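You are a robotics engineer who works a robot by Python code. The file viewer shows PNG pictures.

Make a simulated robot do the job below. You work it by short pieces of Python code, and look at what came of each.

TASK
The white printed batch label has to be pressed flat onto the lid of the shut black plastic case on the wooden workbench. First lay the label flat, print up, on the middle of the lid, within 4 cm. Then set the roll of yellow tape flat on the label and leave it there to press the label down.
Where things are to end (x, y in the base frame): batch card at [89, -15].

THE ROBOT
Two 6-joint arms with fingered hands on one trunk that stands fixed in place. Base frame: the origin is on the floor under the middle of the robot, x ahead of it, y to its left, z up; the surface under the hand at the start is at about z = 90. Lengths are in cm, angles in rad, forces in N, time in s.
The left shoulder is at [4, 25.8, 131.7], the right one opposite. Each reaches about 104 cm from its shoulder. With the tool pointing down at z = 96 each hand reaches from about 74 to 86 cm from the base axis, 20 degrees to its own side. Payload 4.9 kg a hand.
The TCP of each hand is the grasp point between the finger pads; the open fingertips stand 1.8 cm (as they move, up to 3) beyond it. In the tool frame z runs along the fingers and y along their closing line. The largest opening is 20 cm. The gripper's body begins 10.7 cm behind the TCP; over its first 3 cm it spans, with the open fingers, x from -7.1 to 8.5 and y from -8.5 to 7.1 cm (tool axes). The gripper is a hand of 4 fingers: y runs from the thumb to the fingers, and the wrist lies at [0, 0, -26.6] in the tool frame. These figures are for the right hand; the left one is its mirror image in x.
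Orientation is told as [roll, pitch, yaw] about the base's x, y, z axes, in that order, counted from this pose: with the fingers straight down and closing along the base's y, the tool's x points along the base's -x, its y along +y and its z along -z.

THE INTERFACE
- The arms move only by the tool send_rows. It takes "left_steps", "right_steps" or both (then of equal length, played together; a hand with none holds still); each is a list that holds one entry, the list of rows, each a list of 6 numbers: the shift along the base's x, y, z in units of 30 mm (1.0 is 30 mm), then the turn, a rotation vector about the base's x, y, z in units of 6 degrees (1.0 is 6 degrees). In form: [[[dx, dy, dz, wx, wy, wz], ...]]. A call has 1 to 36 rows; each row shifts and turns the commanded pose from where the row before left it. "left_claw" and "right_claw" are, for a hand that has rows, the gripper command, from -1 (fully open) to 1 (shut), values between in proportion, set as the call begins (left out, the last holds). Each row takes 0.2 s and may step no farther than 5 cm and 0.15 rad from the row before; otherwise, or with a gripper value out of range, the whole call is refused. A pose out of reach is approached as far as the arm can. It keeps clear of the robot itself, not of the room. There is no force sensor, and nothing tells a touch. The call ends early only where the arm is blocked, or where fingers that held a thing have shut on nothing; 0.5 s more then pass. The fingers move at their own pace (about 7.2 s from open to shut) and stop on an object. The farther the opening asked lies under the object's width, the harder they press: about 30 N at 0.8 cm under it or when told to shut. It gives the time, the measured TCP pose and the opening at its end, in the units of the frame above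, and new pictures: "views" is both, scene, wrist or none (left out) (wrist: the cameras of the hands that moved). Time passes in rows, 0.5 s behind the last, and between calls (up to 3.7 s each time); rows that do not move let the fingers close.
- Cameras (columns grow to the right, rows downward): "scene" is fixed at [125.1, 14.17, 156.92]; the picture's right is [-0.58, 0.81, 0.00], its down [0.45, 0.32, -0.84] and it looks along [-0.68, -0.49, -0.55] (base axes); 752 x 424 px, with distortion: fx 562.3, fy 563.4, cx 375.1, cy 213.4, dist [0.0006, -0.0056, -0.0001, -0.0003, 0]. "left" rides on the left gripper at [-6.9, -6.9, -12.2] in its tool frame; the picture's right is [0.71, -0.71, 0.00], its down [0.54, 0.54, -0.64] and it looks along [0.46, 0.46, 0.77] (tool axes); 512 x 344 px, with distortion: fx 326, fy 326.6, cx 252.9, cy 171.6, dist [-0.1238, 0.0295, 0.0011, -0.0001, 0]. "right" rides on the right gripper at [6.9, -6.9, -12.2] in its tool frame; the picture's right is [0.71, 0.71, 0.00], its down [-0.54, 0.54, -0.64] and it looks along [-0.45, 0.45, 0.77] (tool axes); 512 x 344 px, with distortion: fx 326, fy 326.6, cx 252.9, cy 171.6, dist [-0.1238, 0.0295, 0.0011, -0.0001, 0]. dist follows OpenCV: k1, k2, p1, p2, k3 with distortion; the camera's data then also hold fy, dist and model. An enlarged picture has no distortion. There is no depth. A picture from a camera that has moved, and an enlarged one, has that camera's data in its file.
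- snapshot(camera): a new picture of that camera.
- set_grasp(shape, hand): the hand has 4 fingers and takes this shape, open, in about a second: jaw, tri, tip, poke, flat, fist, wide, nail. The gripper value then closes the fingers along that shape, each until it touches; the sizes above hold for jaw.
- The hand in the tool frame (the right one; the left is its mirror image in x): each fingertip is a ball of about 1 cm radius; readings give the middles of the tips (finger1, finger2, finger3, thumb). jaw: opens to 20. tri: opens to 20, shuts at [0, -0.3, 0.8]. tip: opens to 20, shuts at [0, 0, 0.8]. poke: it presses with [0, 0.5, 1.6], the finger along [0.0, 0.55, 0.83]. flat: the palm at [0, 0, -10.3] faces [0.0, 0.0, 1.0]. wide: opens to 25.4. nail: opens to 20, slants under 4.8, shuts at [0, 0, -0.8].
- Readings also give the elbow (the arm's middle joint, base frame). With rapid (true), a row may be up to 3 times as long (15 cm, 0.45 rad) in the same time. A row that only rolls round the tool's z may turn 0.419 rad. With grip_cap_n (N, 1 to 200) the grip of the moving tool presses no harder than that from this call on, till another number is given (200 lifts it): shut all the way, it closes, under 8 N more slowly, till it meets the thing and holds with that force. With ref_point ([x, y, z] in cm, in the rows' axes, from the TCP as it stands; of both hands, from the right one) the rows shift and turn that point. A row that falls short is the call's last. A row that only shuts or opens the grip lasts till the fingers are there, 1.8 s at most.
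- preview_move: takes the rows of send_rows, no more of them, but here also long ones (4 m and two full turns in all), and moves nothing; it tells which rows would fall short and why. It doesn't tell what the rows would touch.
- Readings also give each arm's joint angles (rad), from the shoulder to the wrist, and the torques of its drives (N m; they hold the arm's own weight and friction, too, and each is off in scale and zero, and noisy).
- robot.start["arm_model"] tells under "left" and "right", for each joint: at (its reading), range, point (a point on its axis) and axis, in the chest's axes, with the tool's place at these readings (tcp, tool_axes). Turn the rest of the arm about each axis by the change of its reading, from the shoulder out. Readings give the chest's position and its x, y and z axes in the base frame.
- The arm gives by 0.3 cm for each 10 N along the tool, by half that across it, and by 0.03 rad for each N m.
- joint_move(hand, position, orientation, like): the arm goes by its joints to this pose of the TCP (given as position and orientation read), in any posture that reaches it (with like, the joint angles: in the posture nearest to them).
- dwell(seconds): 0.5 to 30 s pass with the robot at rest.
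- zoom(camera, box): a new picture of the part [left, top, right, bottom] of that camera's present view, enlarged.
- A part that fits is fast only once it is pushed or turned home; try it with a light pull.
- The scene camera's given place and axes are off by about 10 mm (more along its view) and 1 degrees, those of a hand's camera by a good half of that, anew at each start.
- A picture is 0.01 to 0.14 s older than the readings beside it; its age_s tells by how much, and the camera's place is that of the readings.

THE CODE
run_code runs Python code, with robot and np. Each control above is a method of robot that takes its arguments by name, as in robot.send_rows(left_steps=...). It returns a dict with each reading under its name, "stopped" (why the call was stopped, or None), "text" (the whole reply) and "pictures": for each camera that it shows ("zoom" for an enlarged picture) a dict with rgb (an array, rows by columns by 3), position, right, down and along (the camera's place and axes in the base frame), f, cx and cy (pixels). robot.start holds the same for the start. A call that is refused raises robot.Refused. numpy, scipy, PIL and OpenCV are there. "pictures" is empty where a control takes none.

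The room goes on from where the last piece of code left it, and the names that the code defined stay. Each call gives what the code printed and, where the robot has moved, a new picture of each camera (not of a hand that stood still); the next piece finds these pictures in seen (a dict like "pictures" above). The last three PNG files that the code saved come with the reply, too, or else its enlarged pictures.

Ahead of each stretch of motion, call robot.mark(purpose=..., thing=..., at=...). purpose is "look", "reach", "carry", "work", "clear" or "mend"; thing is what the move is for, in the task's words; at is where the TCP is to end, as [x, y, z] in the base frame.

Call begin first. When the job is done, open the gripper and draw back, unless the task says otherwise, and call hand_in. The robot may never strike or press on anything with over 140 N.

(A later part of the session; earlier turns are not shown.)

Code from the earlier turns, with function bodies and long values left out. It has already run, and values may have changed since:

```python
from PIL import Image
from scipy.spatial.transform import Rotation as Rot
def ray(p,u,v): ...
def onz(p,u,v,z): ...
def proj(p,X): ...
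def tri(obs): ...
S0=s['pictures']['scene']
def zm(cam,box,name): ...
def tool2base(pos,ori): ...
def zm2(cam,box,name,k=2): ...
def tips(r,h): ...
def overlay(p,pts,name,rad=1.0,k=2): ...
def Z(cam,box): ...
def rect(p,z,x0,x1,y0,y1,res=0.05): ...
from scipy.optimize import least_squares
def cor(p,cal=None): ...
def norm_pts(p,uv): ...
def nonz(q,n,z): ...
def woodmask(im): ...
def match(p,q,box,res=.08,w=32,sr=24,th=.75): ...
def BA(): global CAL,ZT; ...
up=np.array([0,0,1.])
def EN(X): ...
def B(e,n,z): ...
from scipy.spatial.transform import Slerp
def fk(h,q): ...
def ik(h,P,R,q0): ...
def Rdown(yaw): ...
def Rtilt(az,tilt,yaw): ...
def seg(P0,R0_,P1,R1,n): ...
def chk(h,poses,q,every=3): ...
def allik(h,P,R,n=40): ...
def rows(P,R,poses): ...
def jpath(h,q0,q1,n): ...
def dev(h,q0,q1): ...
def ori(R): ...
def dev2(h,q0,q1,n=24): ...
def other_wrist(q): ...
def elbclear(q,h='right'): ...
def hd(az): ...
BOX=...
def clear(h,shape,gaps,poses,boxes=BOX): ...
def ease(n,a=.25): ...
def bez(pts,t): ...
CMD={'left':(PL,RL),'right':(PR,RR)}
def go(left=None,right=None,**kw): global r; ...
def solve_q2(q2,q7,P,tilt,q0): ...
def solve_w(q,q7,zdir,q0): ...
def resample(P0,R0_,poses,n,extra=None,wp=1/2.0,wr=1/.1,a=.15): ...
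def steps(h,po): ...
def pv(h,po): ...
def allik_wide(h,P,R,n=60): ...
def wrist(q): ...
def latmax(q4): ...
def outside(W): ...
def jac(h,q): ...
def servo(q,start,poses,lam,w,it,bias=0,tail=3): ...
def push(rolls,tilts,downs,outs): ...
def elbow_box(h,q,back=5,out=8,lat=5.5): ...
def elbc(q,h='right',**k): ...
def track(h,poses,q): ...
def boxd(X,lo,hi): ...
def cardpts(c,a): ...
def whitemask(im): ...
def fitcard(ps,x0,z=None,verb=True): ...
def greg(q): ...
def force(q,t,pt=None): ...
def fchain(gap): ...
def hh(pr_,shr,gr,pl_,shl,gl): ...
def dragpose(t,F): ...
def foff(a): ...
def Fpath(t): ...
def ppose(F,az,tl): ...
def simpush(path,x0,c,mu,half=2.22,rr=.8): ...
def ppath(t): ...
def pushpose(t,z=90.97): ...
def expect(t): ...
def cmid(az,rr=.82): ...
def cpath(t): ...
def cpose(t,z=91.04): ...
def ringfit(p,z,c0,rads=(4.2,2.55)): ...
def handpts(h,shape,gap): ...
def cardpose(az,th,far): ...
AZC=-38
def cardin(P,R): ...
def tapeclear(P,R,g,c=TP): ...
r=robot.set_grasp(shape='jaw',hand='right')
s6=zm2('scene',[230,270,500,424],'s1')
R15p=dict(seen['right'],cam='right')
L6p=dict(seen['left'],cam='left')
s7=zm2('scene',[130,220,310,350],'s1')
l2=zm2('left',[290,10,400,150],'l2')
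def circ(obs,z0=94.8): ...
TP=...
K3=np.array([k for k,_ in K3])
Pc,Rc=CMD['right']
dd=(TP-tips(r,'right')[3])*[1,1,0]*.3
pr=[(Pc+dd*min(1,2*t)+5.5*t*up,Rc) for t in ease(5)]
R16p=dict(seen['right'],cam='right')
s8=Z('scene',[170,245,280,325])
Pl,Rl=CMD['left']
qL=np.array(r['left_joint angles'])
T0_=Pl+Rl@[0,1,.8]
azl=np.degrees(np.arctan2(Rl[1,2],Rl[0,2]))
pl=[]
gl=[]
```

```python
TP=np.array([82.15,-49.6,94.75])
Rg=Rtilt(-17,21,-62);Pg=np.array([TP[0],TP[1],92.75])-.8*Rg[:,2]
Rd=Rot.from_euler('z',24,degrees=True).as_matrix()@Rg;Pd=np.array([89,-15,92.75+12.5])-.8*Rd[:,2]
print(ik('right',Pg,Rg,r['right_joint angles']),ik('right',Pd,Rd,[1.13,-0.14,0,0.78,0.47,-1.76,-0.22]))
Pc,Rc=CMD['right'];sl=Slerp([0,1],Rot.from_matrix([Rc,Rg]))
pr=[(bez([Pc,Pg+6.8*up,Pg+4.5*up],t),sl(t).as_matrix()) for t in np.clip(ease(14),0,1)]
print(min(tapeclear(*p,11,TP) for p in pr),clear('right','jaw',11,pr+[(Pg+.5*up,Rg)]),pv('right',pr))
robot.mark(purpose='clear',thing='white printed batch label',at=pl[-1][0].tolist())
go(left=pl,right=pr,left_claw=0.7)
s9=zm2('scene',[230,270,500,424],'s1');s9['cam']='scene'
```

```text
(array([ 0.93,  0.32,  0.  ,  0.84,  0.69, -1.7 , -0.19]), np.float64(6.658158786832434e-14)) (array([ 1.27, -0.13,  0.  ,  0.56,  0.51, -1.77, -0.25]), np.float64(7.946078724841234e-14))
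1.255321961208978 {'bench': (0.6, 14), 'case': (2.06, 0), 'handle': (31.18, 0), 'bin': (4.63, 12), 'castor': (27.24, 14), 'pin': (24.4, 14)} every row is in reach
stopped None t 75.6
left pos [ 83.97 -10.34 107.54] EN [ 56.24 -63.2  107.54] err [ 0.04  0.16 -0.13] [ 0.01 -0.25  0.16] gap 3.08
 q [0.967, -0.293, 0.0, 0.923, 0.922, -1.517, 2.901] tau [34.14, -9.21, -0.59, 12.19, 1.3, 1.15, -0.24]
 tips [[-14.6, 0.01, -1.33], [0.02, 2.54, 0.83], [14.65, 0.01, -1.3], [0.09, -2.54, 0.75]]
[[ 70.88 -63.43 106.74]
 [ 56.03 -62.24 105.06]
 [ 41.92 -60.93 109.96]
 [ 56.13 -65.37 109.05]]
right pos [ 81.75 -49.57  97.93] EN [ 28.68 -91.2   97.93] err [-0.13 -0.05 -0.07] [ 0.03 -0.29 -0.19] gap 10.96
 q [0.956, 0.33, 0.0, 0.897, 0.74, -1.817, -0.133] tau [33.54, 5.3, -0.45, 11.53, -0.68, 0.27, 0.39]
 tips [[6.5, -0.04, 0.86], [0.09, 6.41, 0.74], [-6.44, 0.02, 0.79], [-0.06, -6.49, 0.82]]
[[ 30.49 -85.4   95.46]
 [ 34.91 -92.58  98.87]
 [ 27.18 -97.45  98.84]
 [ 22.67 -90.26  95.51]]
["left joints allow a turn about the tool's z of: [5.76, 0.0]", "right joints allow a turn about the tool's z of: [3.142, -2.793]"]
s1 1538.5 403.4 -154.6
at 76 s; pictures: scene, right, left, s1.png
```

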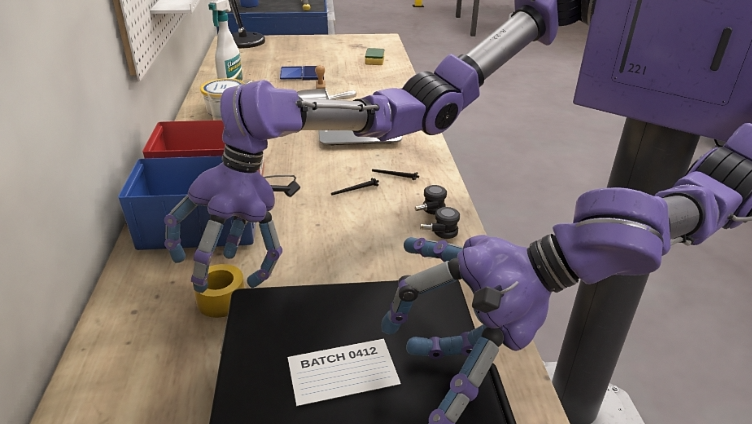

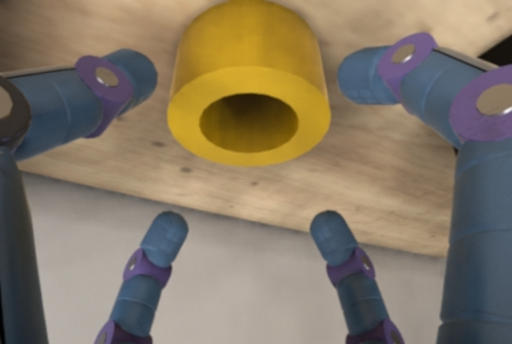

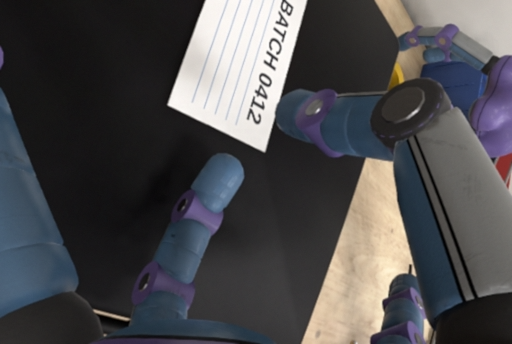

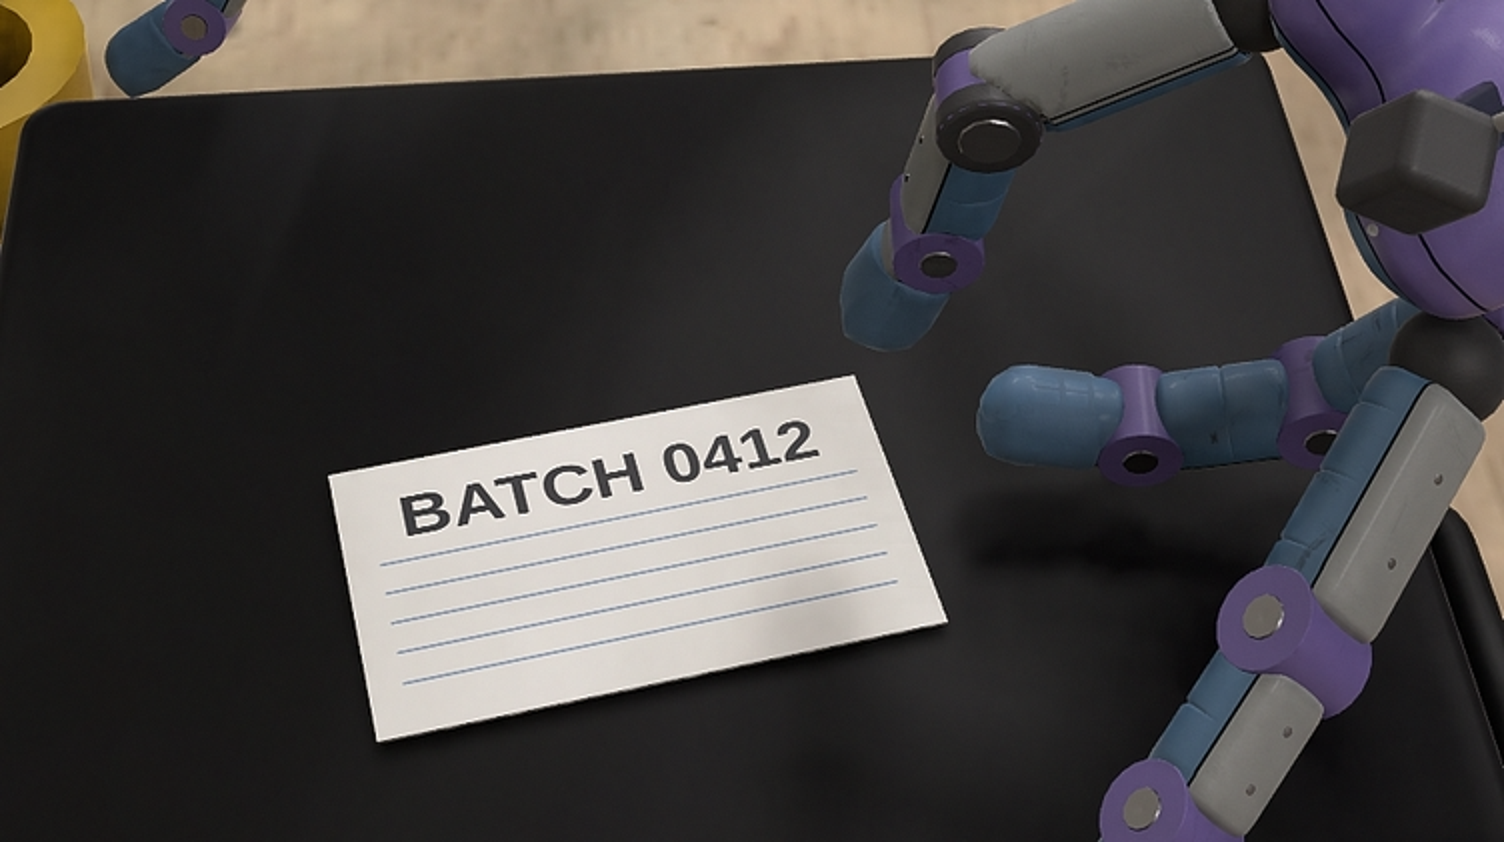

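```python
L7p=dict(seen['left'],cam='left');R17p=dict(seen['right'],cam='right')
print([tri([(cor(s9),a[0]/2,a[1]/2),(cor(L7p),*b)]) for a,b in (((948,622),(167,104)),((854,375),(265.5,151)))])
K4=np.array([onz(cor(s9),u/2,v/2,102.4) for u,v in[(328,476),(377,741),(948,622),(854,375)]]);LAB=K4.mean(0)
print(LAB,EN(LAB),[np.linalg.norm(K4[i]-K4[(i+1)%4]) for i in range(4)])
t2=circ([(R17p,[(167,115),(331,115),(250,167),(250,66)],4.2),(R17p,[(199.5,122),(299,122),(250,93),(250,153.5)],2.55)],94.75)
Pl,Rl=CMD['left'];qL=np.array(r['left_joint angles'])
Pw=B(58,-38,114);Rw=Rtilt(-55,68,35);sl=Slerp([0,1],Rot.from_matrix([Rl,Rw]))
pl=[(bez([Pl,Pl+B(0,7,6),Pw],t),sl(t).as_matrix()) for t in np.clip(ease(13),0,1)]
gl=np.minimum(20,3+np.arange(1,14)*.6)
Pc,Rc=CMD['right'];Pg2=Pg+[.05,0,0]
pr=[(Pc+(Pg2-Pc)*t,Rg) for t in ease(13)]
v1,v2=pv('left',pl),pv('right',pr);cl=[clear('left','tip',g,[p])['case'][0] for p,g in zip(pl,gl)]
print(cl,v1,v2,steps('left',pl),track('left',pl,qL)[-1])
if v1.startswith('every') and v2.startswith('every') and min(cl)>.8 and np.linalg.norm(t2[:2]-TP[:2])<.5:
    robot.mark(purpose='reach',thing='roll of yellow tape',at=Pg2.tolist())
    go(left=pl,right=pr,left_claw=0.0)
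```

```text
[(array([ 87.44,  -8.84, 102.82]), [0.04, 0.04]), (array([ 82.82, -14.65, 103.03]), [0.04, 0.04])]
[ 89.72 -15.97 102.4 ] [ 56.85 -71.22 102.4 ] [np.float64(7.6030502002186235), np.float64(12.74607835556061), np.float64(7.660410351331363), np.float64(12.755345458629815)]
[ 82.18 -49.61  94.79] [ 28.97 -91.52  94.79] 0.03443918790520151
IK short [ 73.71   2.71 113.46] 0.2438075960816832
IK short [ 71.88   5.24 113.75] 0.36007783502253954
IK short [ 70.23   7.54 113.92] 0.3365795105778496
IK short [ 69.13   9.07 113.98] 0.23560343785415233
[1.24, 1.61, 2.22, 2.88, 3.42, 4.34, 5.35, 6.85, 8.97, 11.51, 13.94, 15.61, 16.36] every row is in reach every row is in reach (np.float64(3.14), np.float64(0.031)) [ 0.44  0.14  0.    1.86  1.51 -1.66  3.  ]
stopped None t 78.5
left pos [ 68.6    9.66 113.61] EN [ 57.9  -38.03 113.61] err [-0.05 -0.09 -0.39] [-0.07  0.09  0.12] gap 10.02
 q [0.44, 0.138, 0.0, 1.862, 1.504, -1.669, 3.011] tau [23.82, -0.03, -0.41, 10.79, 1.24, 1.56, -0.35]
 tips [[-14.6, 0.01, -1.33], [0.01, 5.99, 0.79], [14.65, 0.01, -1.3], [-0.03, -5.93, 0.85]]
[[ 72.55 -38.38 114.07]
 [ 58.04 -36.53 107.76]
 [ 43.47 -35.25 114.12]
 [ 57.62 -41.03 118.79]]
right pos [ 81.89 -49.52  93.66] EN [ 28.82 -91.26  93.66] err [-0.04 -0.    0.16] [-0.22  0.21  0.01] gap 10.96
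 q [0.934, 0.319, 0.0, 0.829, 0.679, -1.707, -0.188] tau [32.32, 4.56, -0.35, 10.14, -0.48, 0.32, 0.39]
 tips [[6.5, -0.04, 0.86], [0.09, 6.41, 0.74], [-6.44, 0.02, 0.79], [-0.06, -6.49, 0.82]]
[[ 30.58 -85.45  91.19]
 [ 35.06 -92.62  94.54]
 [ 27.35 -97.51  94.57]
 [ 22.79 -90.33  91.3 ]]
["left joints allow a turn about the tool's z of: [5.934, 0.0]", "right joints allow a turn about the tool's z of: [3.142, -2.793]"]
at 78 s; pictures: scene, right, left
```

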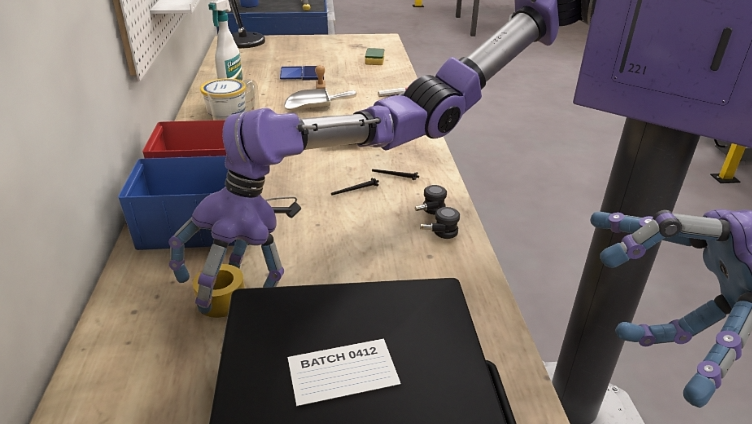

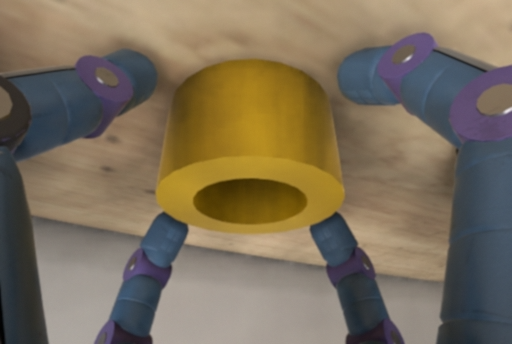

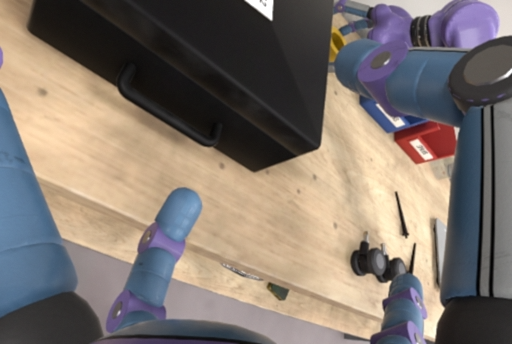

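```python
go(right=[(Pg2-z*up,Rg) for z in (0,.03,.06,.1,.12,.12,.12)],right_claw=0.35,grip_cap_n=10)
print(force(r['right_joint angles'],r['right_joint torques'],np.zeros(3)))
s7=zm2('scene',[140,220,310,340],'s1');s7['cam']='scene'
```

```text
stopped None t 80.6
right pos [ 81.78 -49.62  93.51] EN [ 28.67 -91.26  93.51] err [-0.15 -0.1   0.13] [-0.19  0.16  0.02] gap 7.81
 q [0.93, 0.319, 0.0, 0.827, 0.681, -1.702, -0.19] tau [32.68, 5.24, -0.36, 10.61, -0.67, 0.09, 0.39]
 tips [[4.86, 0.09, 0.7], [-0.06, 4.81, 0.83], [-4.84, -0.06, 0.77], [-0.03, -4.68, 0.8]]
[[ 30.11 -86.96  91.64]
 [ 33.37 -92.48  93.95]
 [ 27.53 -96.    94.01]
 [ 24.36 -90.64  91.6 ]]
["right joints allow a turn about the tool's z of: [3.142, -2.793]"]
(array([0.93, 0.05, 1.81]), array([-1.4 , -0.48, -1.23, -0.08, -0.32, -0.03]), array([ 0.37, -0.44, -0.16, -0.03, -0.  , -0.03]))
s1 1974.3 902.8 -23.3
at 81 s; pictures: scene, right, s1.png
```

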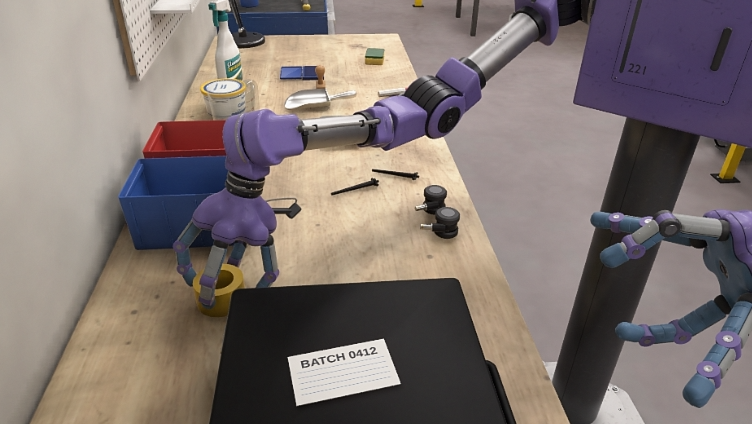

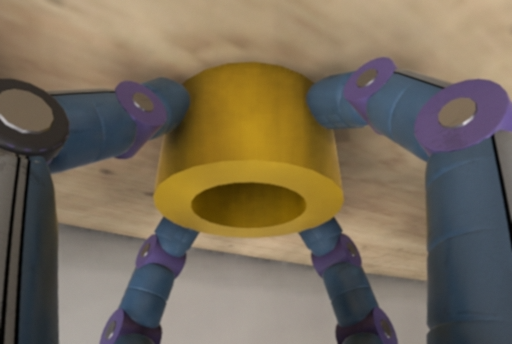

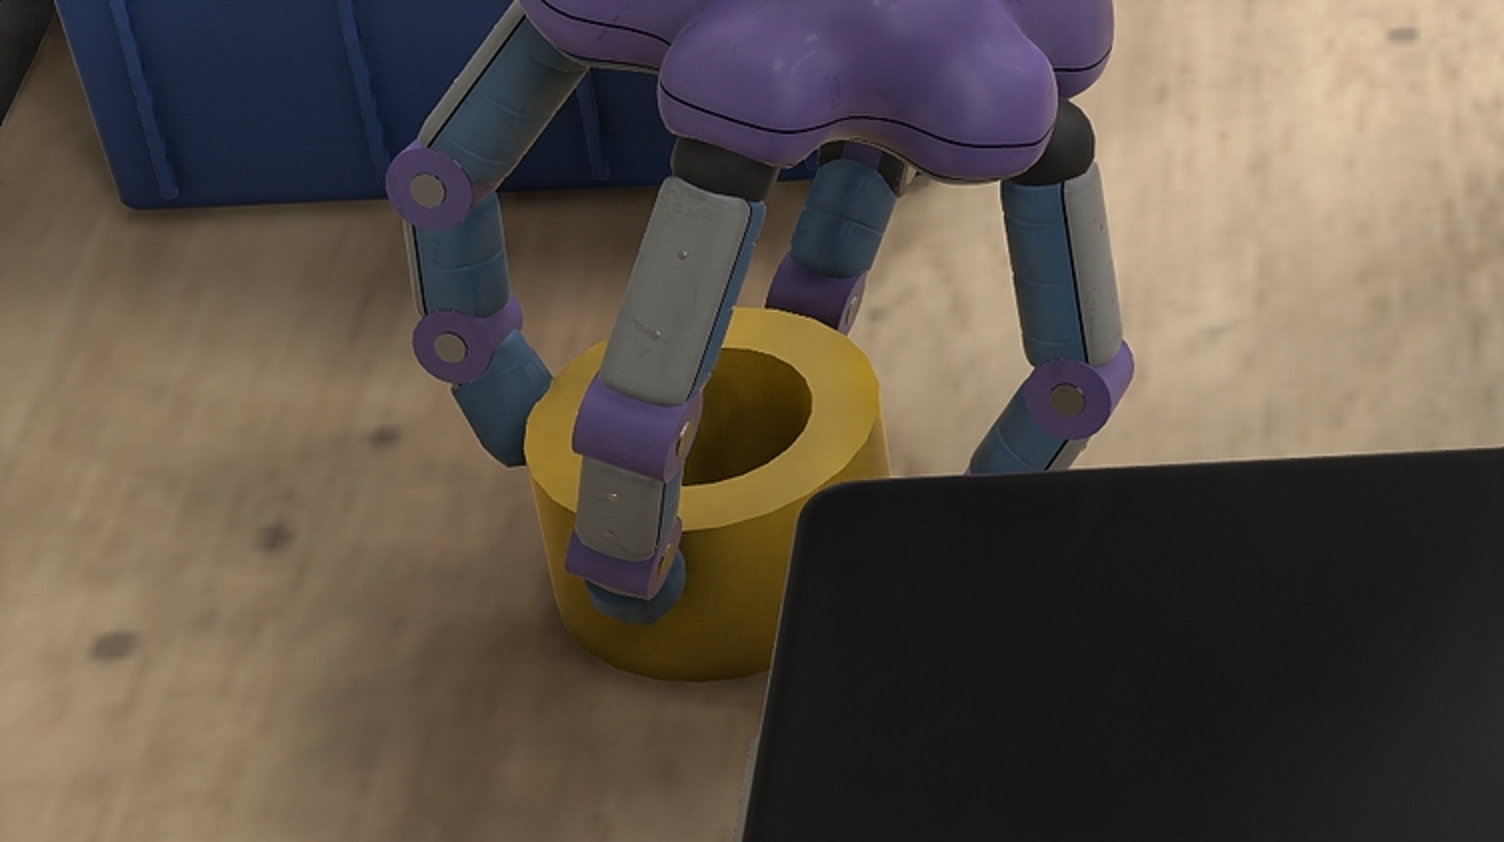

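```python
Pc,Rc=CMD['right'];qR=np.array(r['right_joint angles'])
off=Rc.T@(np.array([82.1,-49.65,90])-Pc)      # middle of the tape's underside in the tool frame
Rd=Rot.from_euler('z',24,degrees=True).as_matrix()@Rc
Pd=np.array([LAB[0],LAB[1],102.55])-Rd@off
sl=Slerp([0,1],Rot.from_matrix([Rc,Rd]))
pd=[(bez([Pc,Pc+14*up,Pc+[1,4,22],Pd+[-1,-3,7],Pd+1.5*up],t),sl(np.clip((t-.2)/.7,0,1)).as_matrix()) for t in np.linspace(0,1,81)[1:]]
pr=resample(Pc,Rc,pd,25)
def tapebox(P,R):
    c=P+R@off;return boxd(EN([c+4.2*hd(a) for a in range(0,360,15)]),*BOX['case']).min()
tb=np.array([tapebox(*p) for p in pr]);c=clear('right','jaw',7.8,pr);v=pv('right',pr+[(Pd,Rd)])
print(tb.round(1),c,v,steps('right',pr),track('right',pr+[(Pd,Rd)],qR)[-1])
if v.startswith('every') and tb.min()>1.5:
    robot.mark(purpose='carry',thing='roll of yellow tape',at=Pd.tolist())
    go(right=pr[:3]);print(force(r['right_joint angles'],r['right_joint torques'],np.zeros(3)))
```

```text
[7.7 7.7 7.6 7.4 7.  6.3 5.4 4.3 3.7 3.8 4.5 5.2 5.7 6.  6.2 6.2 6.1 6.
 5.6 5.2 4.6 3.8 3.  2.2 1.8] {'bench': (0.86, 0), 'case': (2.24, 24), 'handle': (12.12, 24), 'bin': (5.56, 0), 'castor': (27.24, 0), 'pin': (24.39, 0)} every row is in reach (np.float64(2.2), np.float64(0.03)) [ 1.32 -0.12  0.    0.46  0.49 -1.7  -0.28]
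stopped None t 81.7
right pos [ 81.86 -49.38  96.39] EN [ 28.89 -91.13  96.39] err [-0.09  0.04 -0.15] [-0.22  0.08 -0.08] gap 7.82
 q [0.946, 0.323, 0.0, 0.876, 0.716, -1.785, -0.148] tau [35.99, 5.35, -0.4, 12.17, -0.71, 0.48, 0.34]
 tips [[4.74, 0.05, 0.82], [0.01, 4.63, 0.82], [-4.75, -0.03, 0.74], [-0.02, -4.84, 0.78]]
[[ 30.29 -86.97  94.42]
 [ 33.43 -92.26  96.78]
 [ 27.78 -95.78  96.91]
 [ 24.43 -90.47  94.46]]
["right joints allow a turn about the tool's z of: [3.142, -2.793]"]
(array([-0.04,  0.26, -1.53]), array([ 1.84, -0.24,  0.44, -0.11,  0.08, -0.08]), array([ 0.63, -0.66, -0.29, -0.04, -0.01, -0.08]))
at 82 s; pictures: scene, right
```

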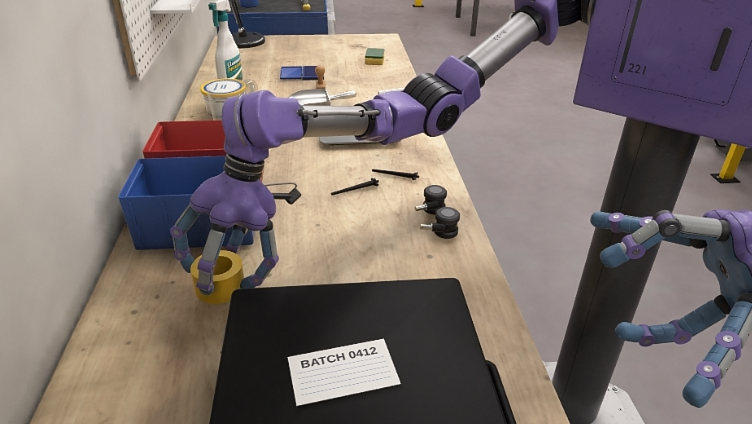

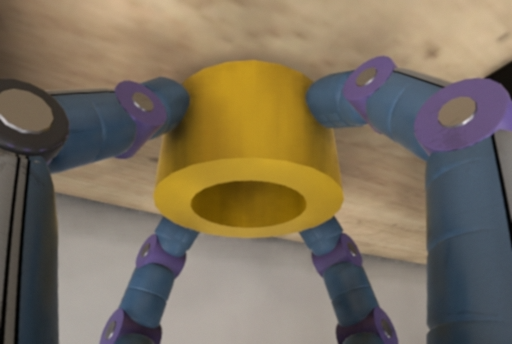

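```python
go(right=pr[3:]);print(force(r['right_joint angles'],r['right_joint torques'],np.zeros(3)))
s10=zm2('scene',[230,270,500,424],'s1');s10['cam']='scene'
```

```text
stopped None t 86.6
right pos [ 89.5  -15.9  107.43] EN [ 56.73 -71.03 107.43] err [-0.    0.01  0.  ] [ 0.04  0.13 -0.1 ] gap 7.82
 q [1.349, -0.117, 0.0, 0.438, 0.503, -1.714, -0.272] tau [38.97, -1.35, -0.3, 12.18, -0.45, 0.34, 0.39]
 tips [[4.74, 0.05, 0.82], [0.01, 4.63, 0.82], [-4.75, -0.03, 0.74], [-0.02, -4.84, 0.78]]
[[ 56.33 -66.65 105.49]
 [ 61.34 -70.21 107.83]
 [ 57.61 -75.73 107.92]
 [ 52.39 -72.22 105.48]]
["right joints allow a turn about the tool's z of: [3.142, -2.618]"]
(array([ 0.91, -0.08, -0.62]), array([ 0.3 ,  0.2 ,  0.14,  0.07, -0.1 , -0.03]), array([-0.01,  0.38,  0.01,  0.03, -0.  , -0.03]))
s1 1538.5 403.4 -154.6
at 87 s; pictures: scene, right, s1.png
```

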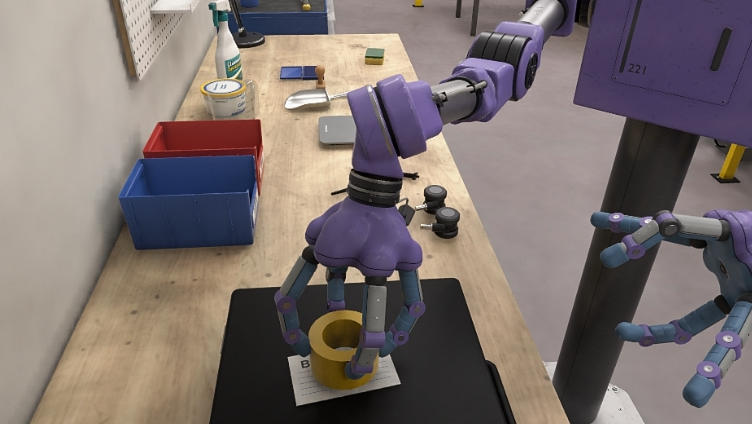

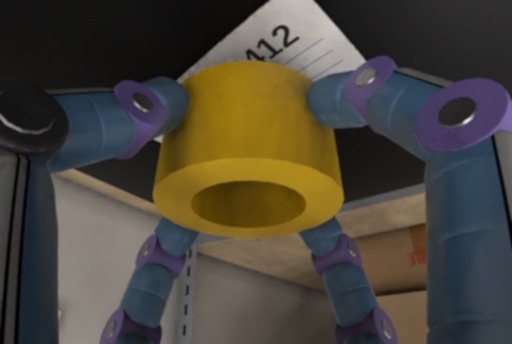

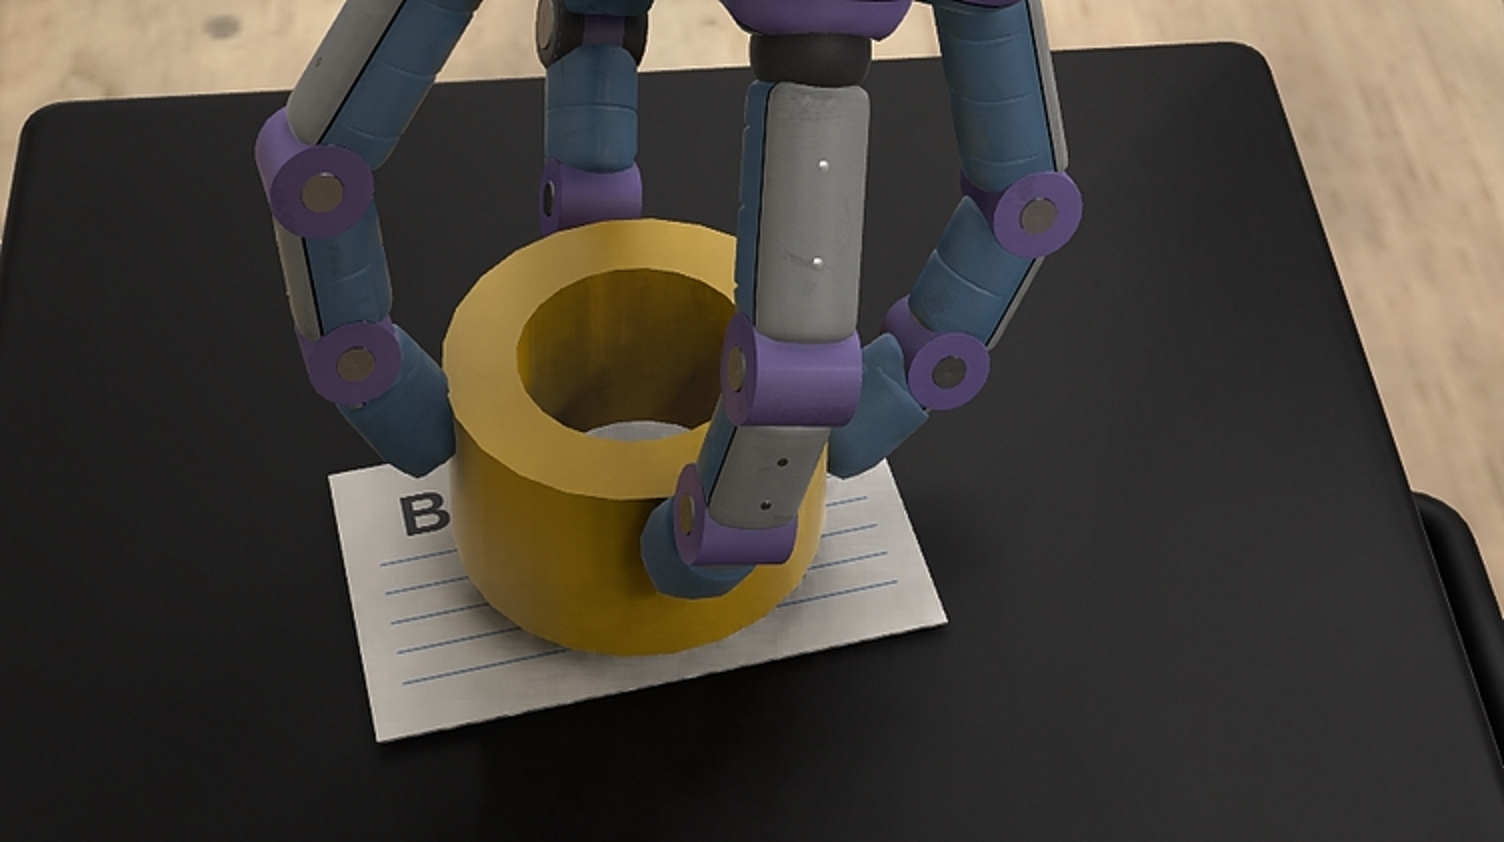

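```python
R18p=dict(seen['right'],cam='right')
t3=circ([(s10,np.array([(442,360),(640,218),(600,497),(483,450),(500,265)])/2,4.2),(s10,np.array([(517,360),(640,268),(630,441)])/2,2.55),(R18p,[(153,198),(343.5,198),(250,237),(250,158)],4.2),(R18p,[(191,203),(306,203),(249,181),(249,227.5)],2.55)],108.6)
dxy=np.clip((LAB-t3)*[1,1,0],-.4,.4);print(dxy)
Pc,Rc=CMD['right']
po=[(Pc+dxy*k-z*up,Rc) for z,k in ((.5,.6),(.95,1),(1.25,1),(1.48,1))]
print(pv('right',po))
go(right=po);print(force(r['right_joint angles'],r['right_joint torques'],np.zeros(3)))
```

```text
[ 89.72 -15.66 108.84] [ 57.05 -71.   108.84] 0.12466530191588099
[-0.01 -0.3  -0.  ]
every row is in reach
stopped None t 87.7
right pos [ 89.47 -16.26 106.06] EN [ 56.47 -71.28 106.06] err [-0.03 -0.04  0.11] [-0.05  0.21 -0.13] gap 7.82
 q [1.319, -0.113, 0.0, 0.464, 0.501, -1.71, -0.281] tau [37.4, -2.14, -0.68, 11.66, -0.62, 0.48, 0.36]
 tips [[4.83, 0.04, 0.65], [0.01, 4.63, 0.82], [-4.75, -0.03, 0.74], [-0.02, -4.84, 0.78]]
[[ 55.99 -66.78 104.25]
 [ 61.08 -70.46 106.45]
 [ 57.35 -75.98 106.55]
 [ 52.12 -72.47 104.12]]
["right joints allow a turn about the tool's z of: [3.142, -2.618]"]
(array([-0.87,  0.1 ,  1.4 ]), array([-1.18, -0.5 , -0.38, -0.1 ,  0.04, -0.06]), array([-0.21, -0.71,  0.13, -0.05, -0.  , -0.06]))
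at 88 s; pictures: scene, right
```

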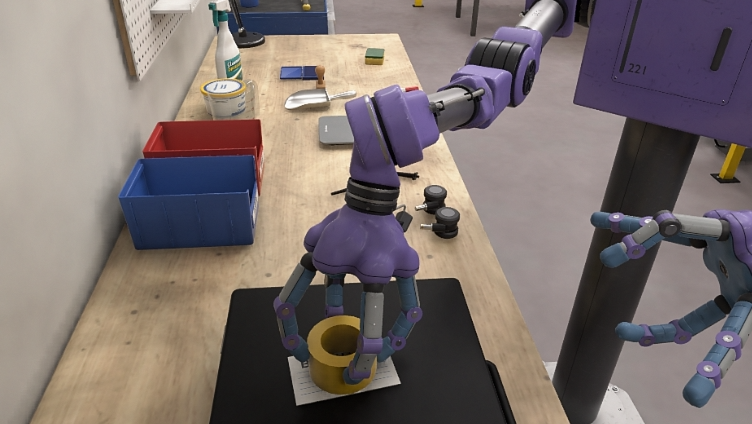

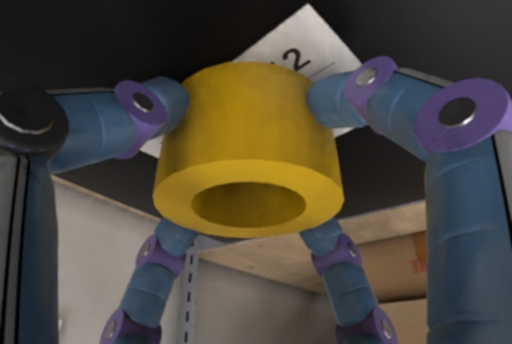

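```python
Pc,Rc=CMD['right'];TP2=np.array([LAB[0],LAB[1],107.35])
Re_=Rtilt(4,32,-41);Pe_=np.array([76,-24,122.])
sl=Slerp([0,1],Rot.from_matrix([Rc,Re_]))
P1=Pc+.6*up;P2=Pc+5.5*up-.5*hd(7)
pd=seg(P1,Rc,P2,Rc,10)+[(bez([P2,P2+5*up-.6*hd(7),Pe_],t),sl(t*t).as_matrix()) for t in np.linspace(0,1,31)[1:]]
po=[(Pc+z*up,Rc) for z in (0,0,0,.15,.35,.6)]+resample(P1,Rc,pd,13)
gp=np.minimum(13,7.8+np.maximum(0,np.arange(len(po))-1)*.5)
tc_=np.array([tapeclear(*p,g,TP2) for p,g in zip(po,gp)]);v=pv('right',po)
print(tc_.round(1),v,steps('right',po),track('right',po,r['right_joint angles'])[:,3],hh(po[-1],'jaw',13,CMD['left'],'tip',10))
if v.startswith('every') and tc_[6:].min()>.5:
    robot.mark(purpose='clear',thing='roll of yellow tape',at=Pe_.tolist())
    go(right=po,right_claw=-0.3)
    s11=zm2('scene',[230,270,500,424],'s1');s11['cam']='scene'
```

```text
[-0.6 -0.6 -0.4 -0.2  0.1  0.3  0.6  1.   1.8  3.5  5.2  6.9  8.5 10.1
 11.7 13.4 15.  16.1 16.6] every row is in reach (np.float64(2.15), np.float64(0.026)) [0.47 0.47 0.47 0.47 0.47 0.47 0.48 0.51 0.53 0.61 0.76 0.9  1.03 1.15
 1.26 1.36 1.46 1.53 1.56] 22.41451354681968
stopped None t 92.9
right pos [ 75.95 -23.98 122.19] EN [ 41.22 -68.15 122.19] err [-0.05  0.02  0.19] [ 0.08 -0.07 -0.04] gap 13.06
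 q [0.976, -0.017, 0.0, 1.567, 1.108, -2.623, 0.257] tau [32.23, -1.31, -0.35, 8.08, -0.52, 0.21, 0.4]
 tips [[7.45, 0.08, 0.9], [0.0, 7.5, 0.83], [-7.34, 0.06, 0.79], [0.05, -7.45, 0.73]]
[[ 41.32 -61.53 118.67]
 [ 48.35 -66.93 124.31]
 [ 41.95 -75.19 124.29]
 [ 34.78 -69.82 118.75]]
["right joints allow a turn about the tool's z of: [2.618, -3.142]"]
s1 1538.5 403.4 -154.6
at 93 s; pictures: scene, right, s1.png
```

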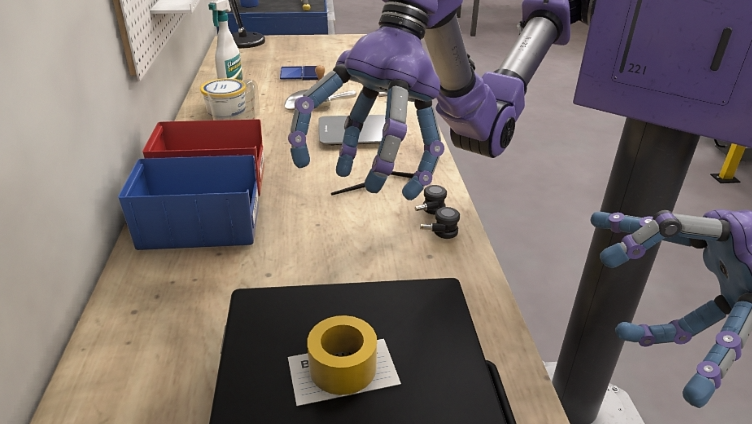

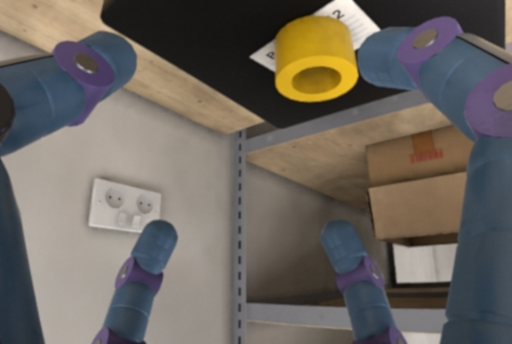

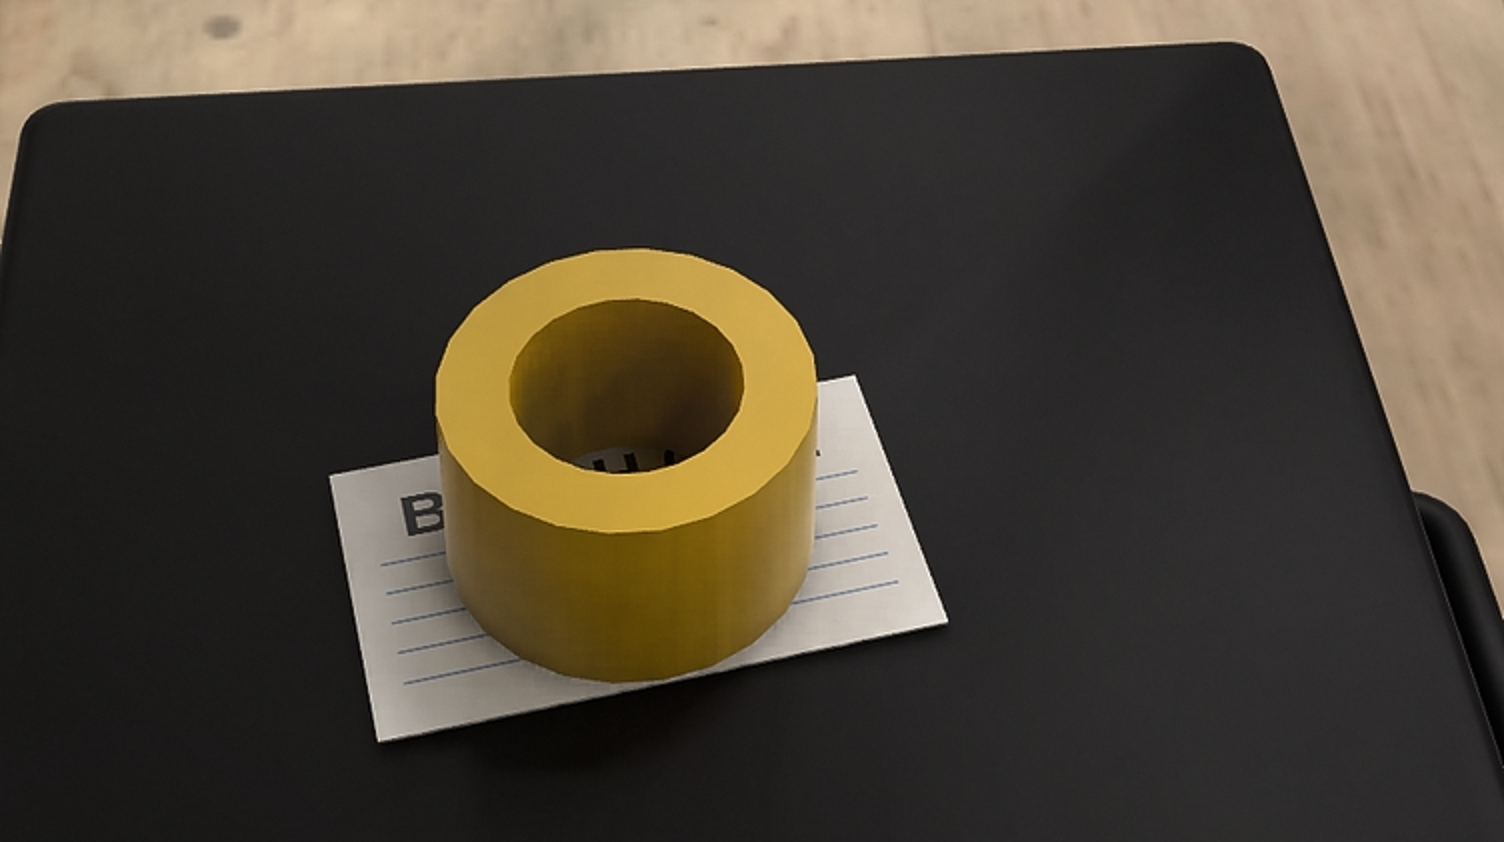

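```python
R19p=dict(seen['right'],cam='right')
K5=np.array([onz(cor(s11),u/2,v/2,102.4) for u,v in[(329,476),(378,741),(948,622),(855,375)]]);print('label',K5.mean(0),np.linalg.norm(K5.mean(0)[:2]-[89,-15]))
print('tape top',tri([(cor(s11),627/2,384/2),(cor(R19p),316,80.5)]))
a=S0['rgb'];b=seen['scene']['rgb']
Image.fromarray((a//2+b//2)).resize((1504,848),Image.LANCZOS).save('blend.png')
```

```text
label [ 89.71 -15.95 102.4 ] 1.1855232135670943
tape top (array([ 89.52, -16.29, 107.35]), [0.14, 0.14])
at 93 s; pictures: blend.png
```

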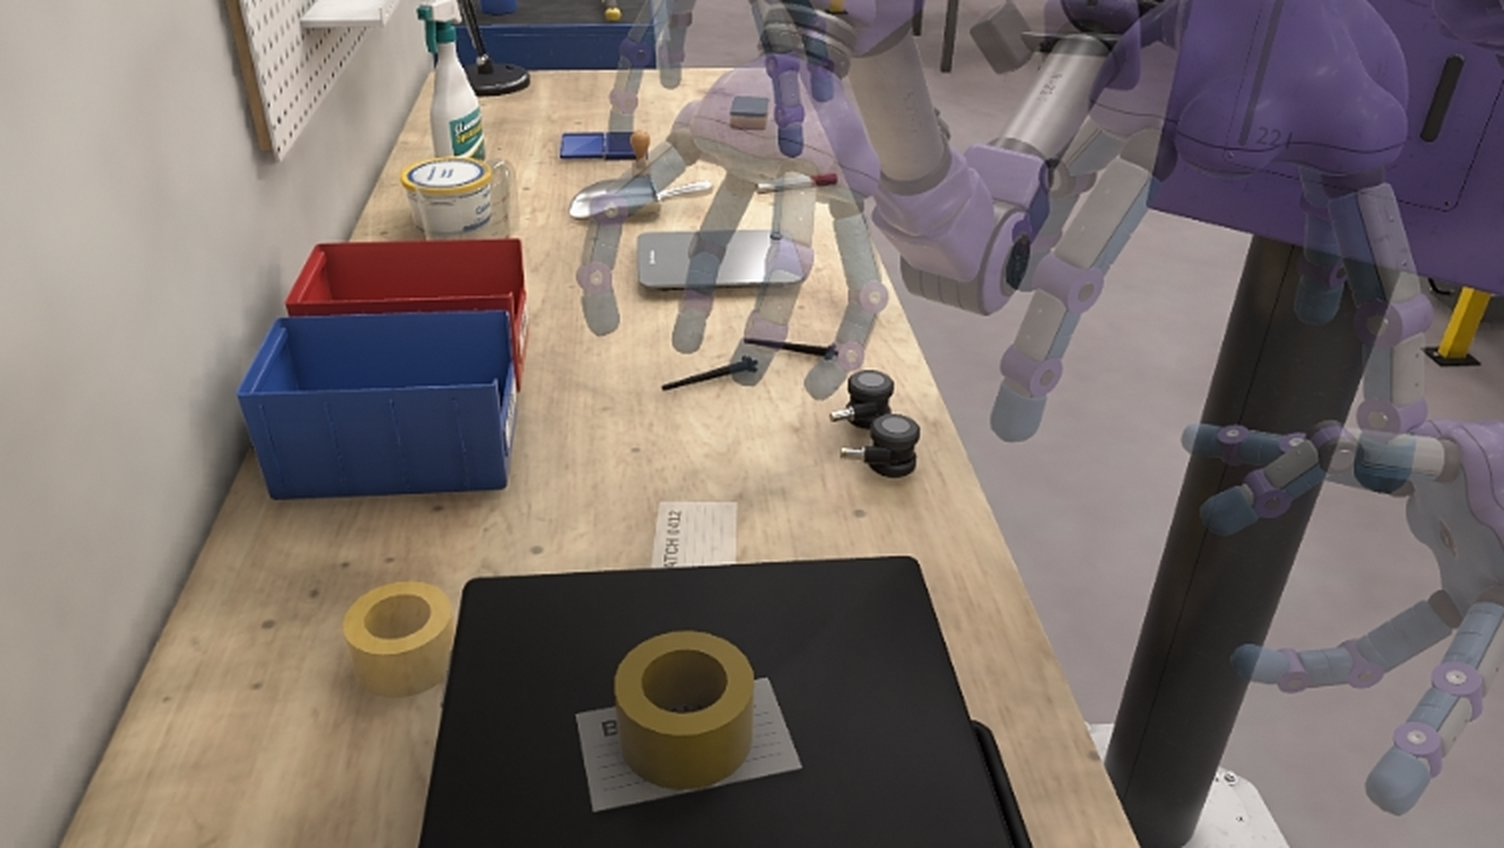

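Request:
hand_in()

```text
Handed in.
```

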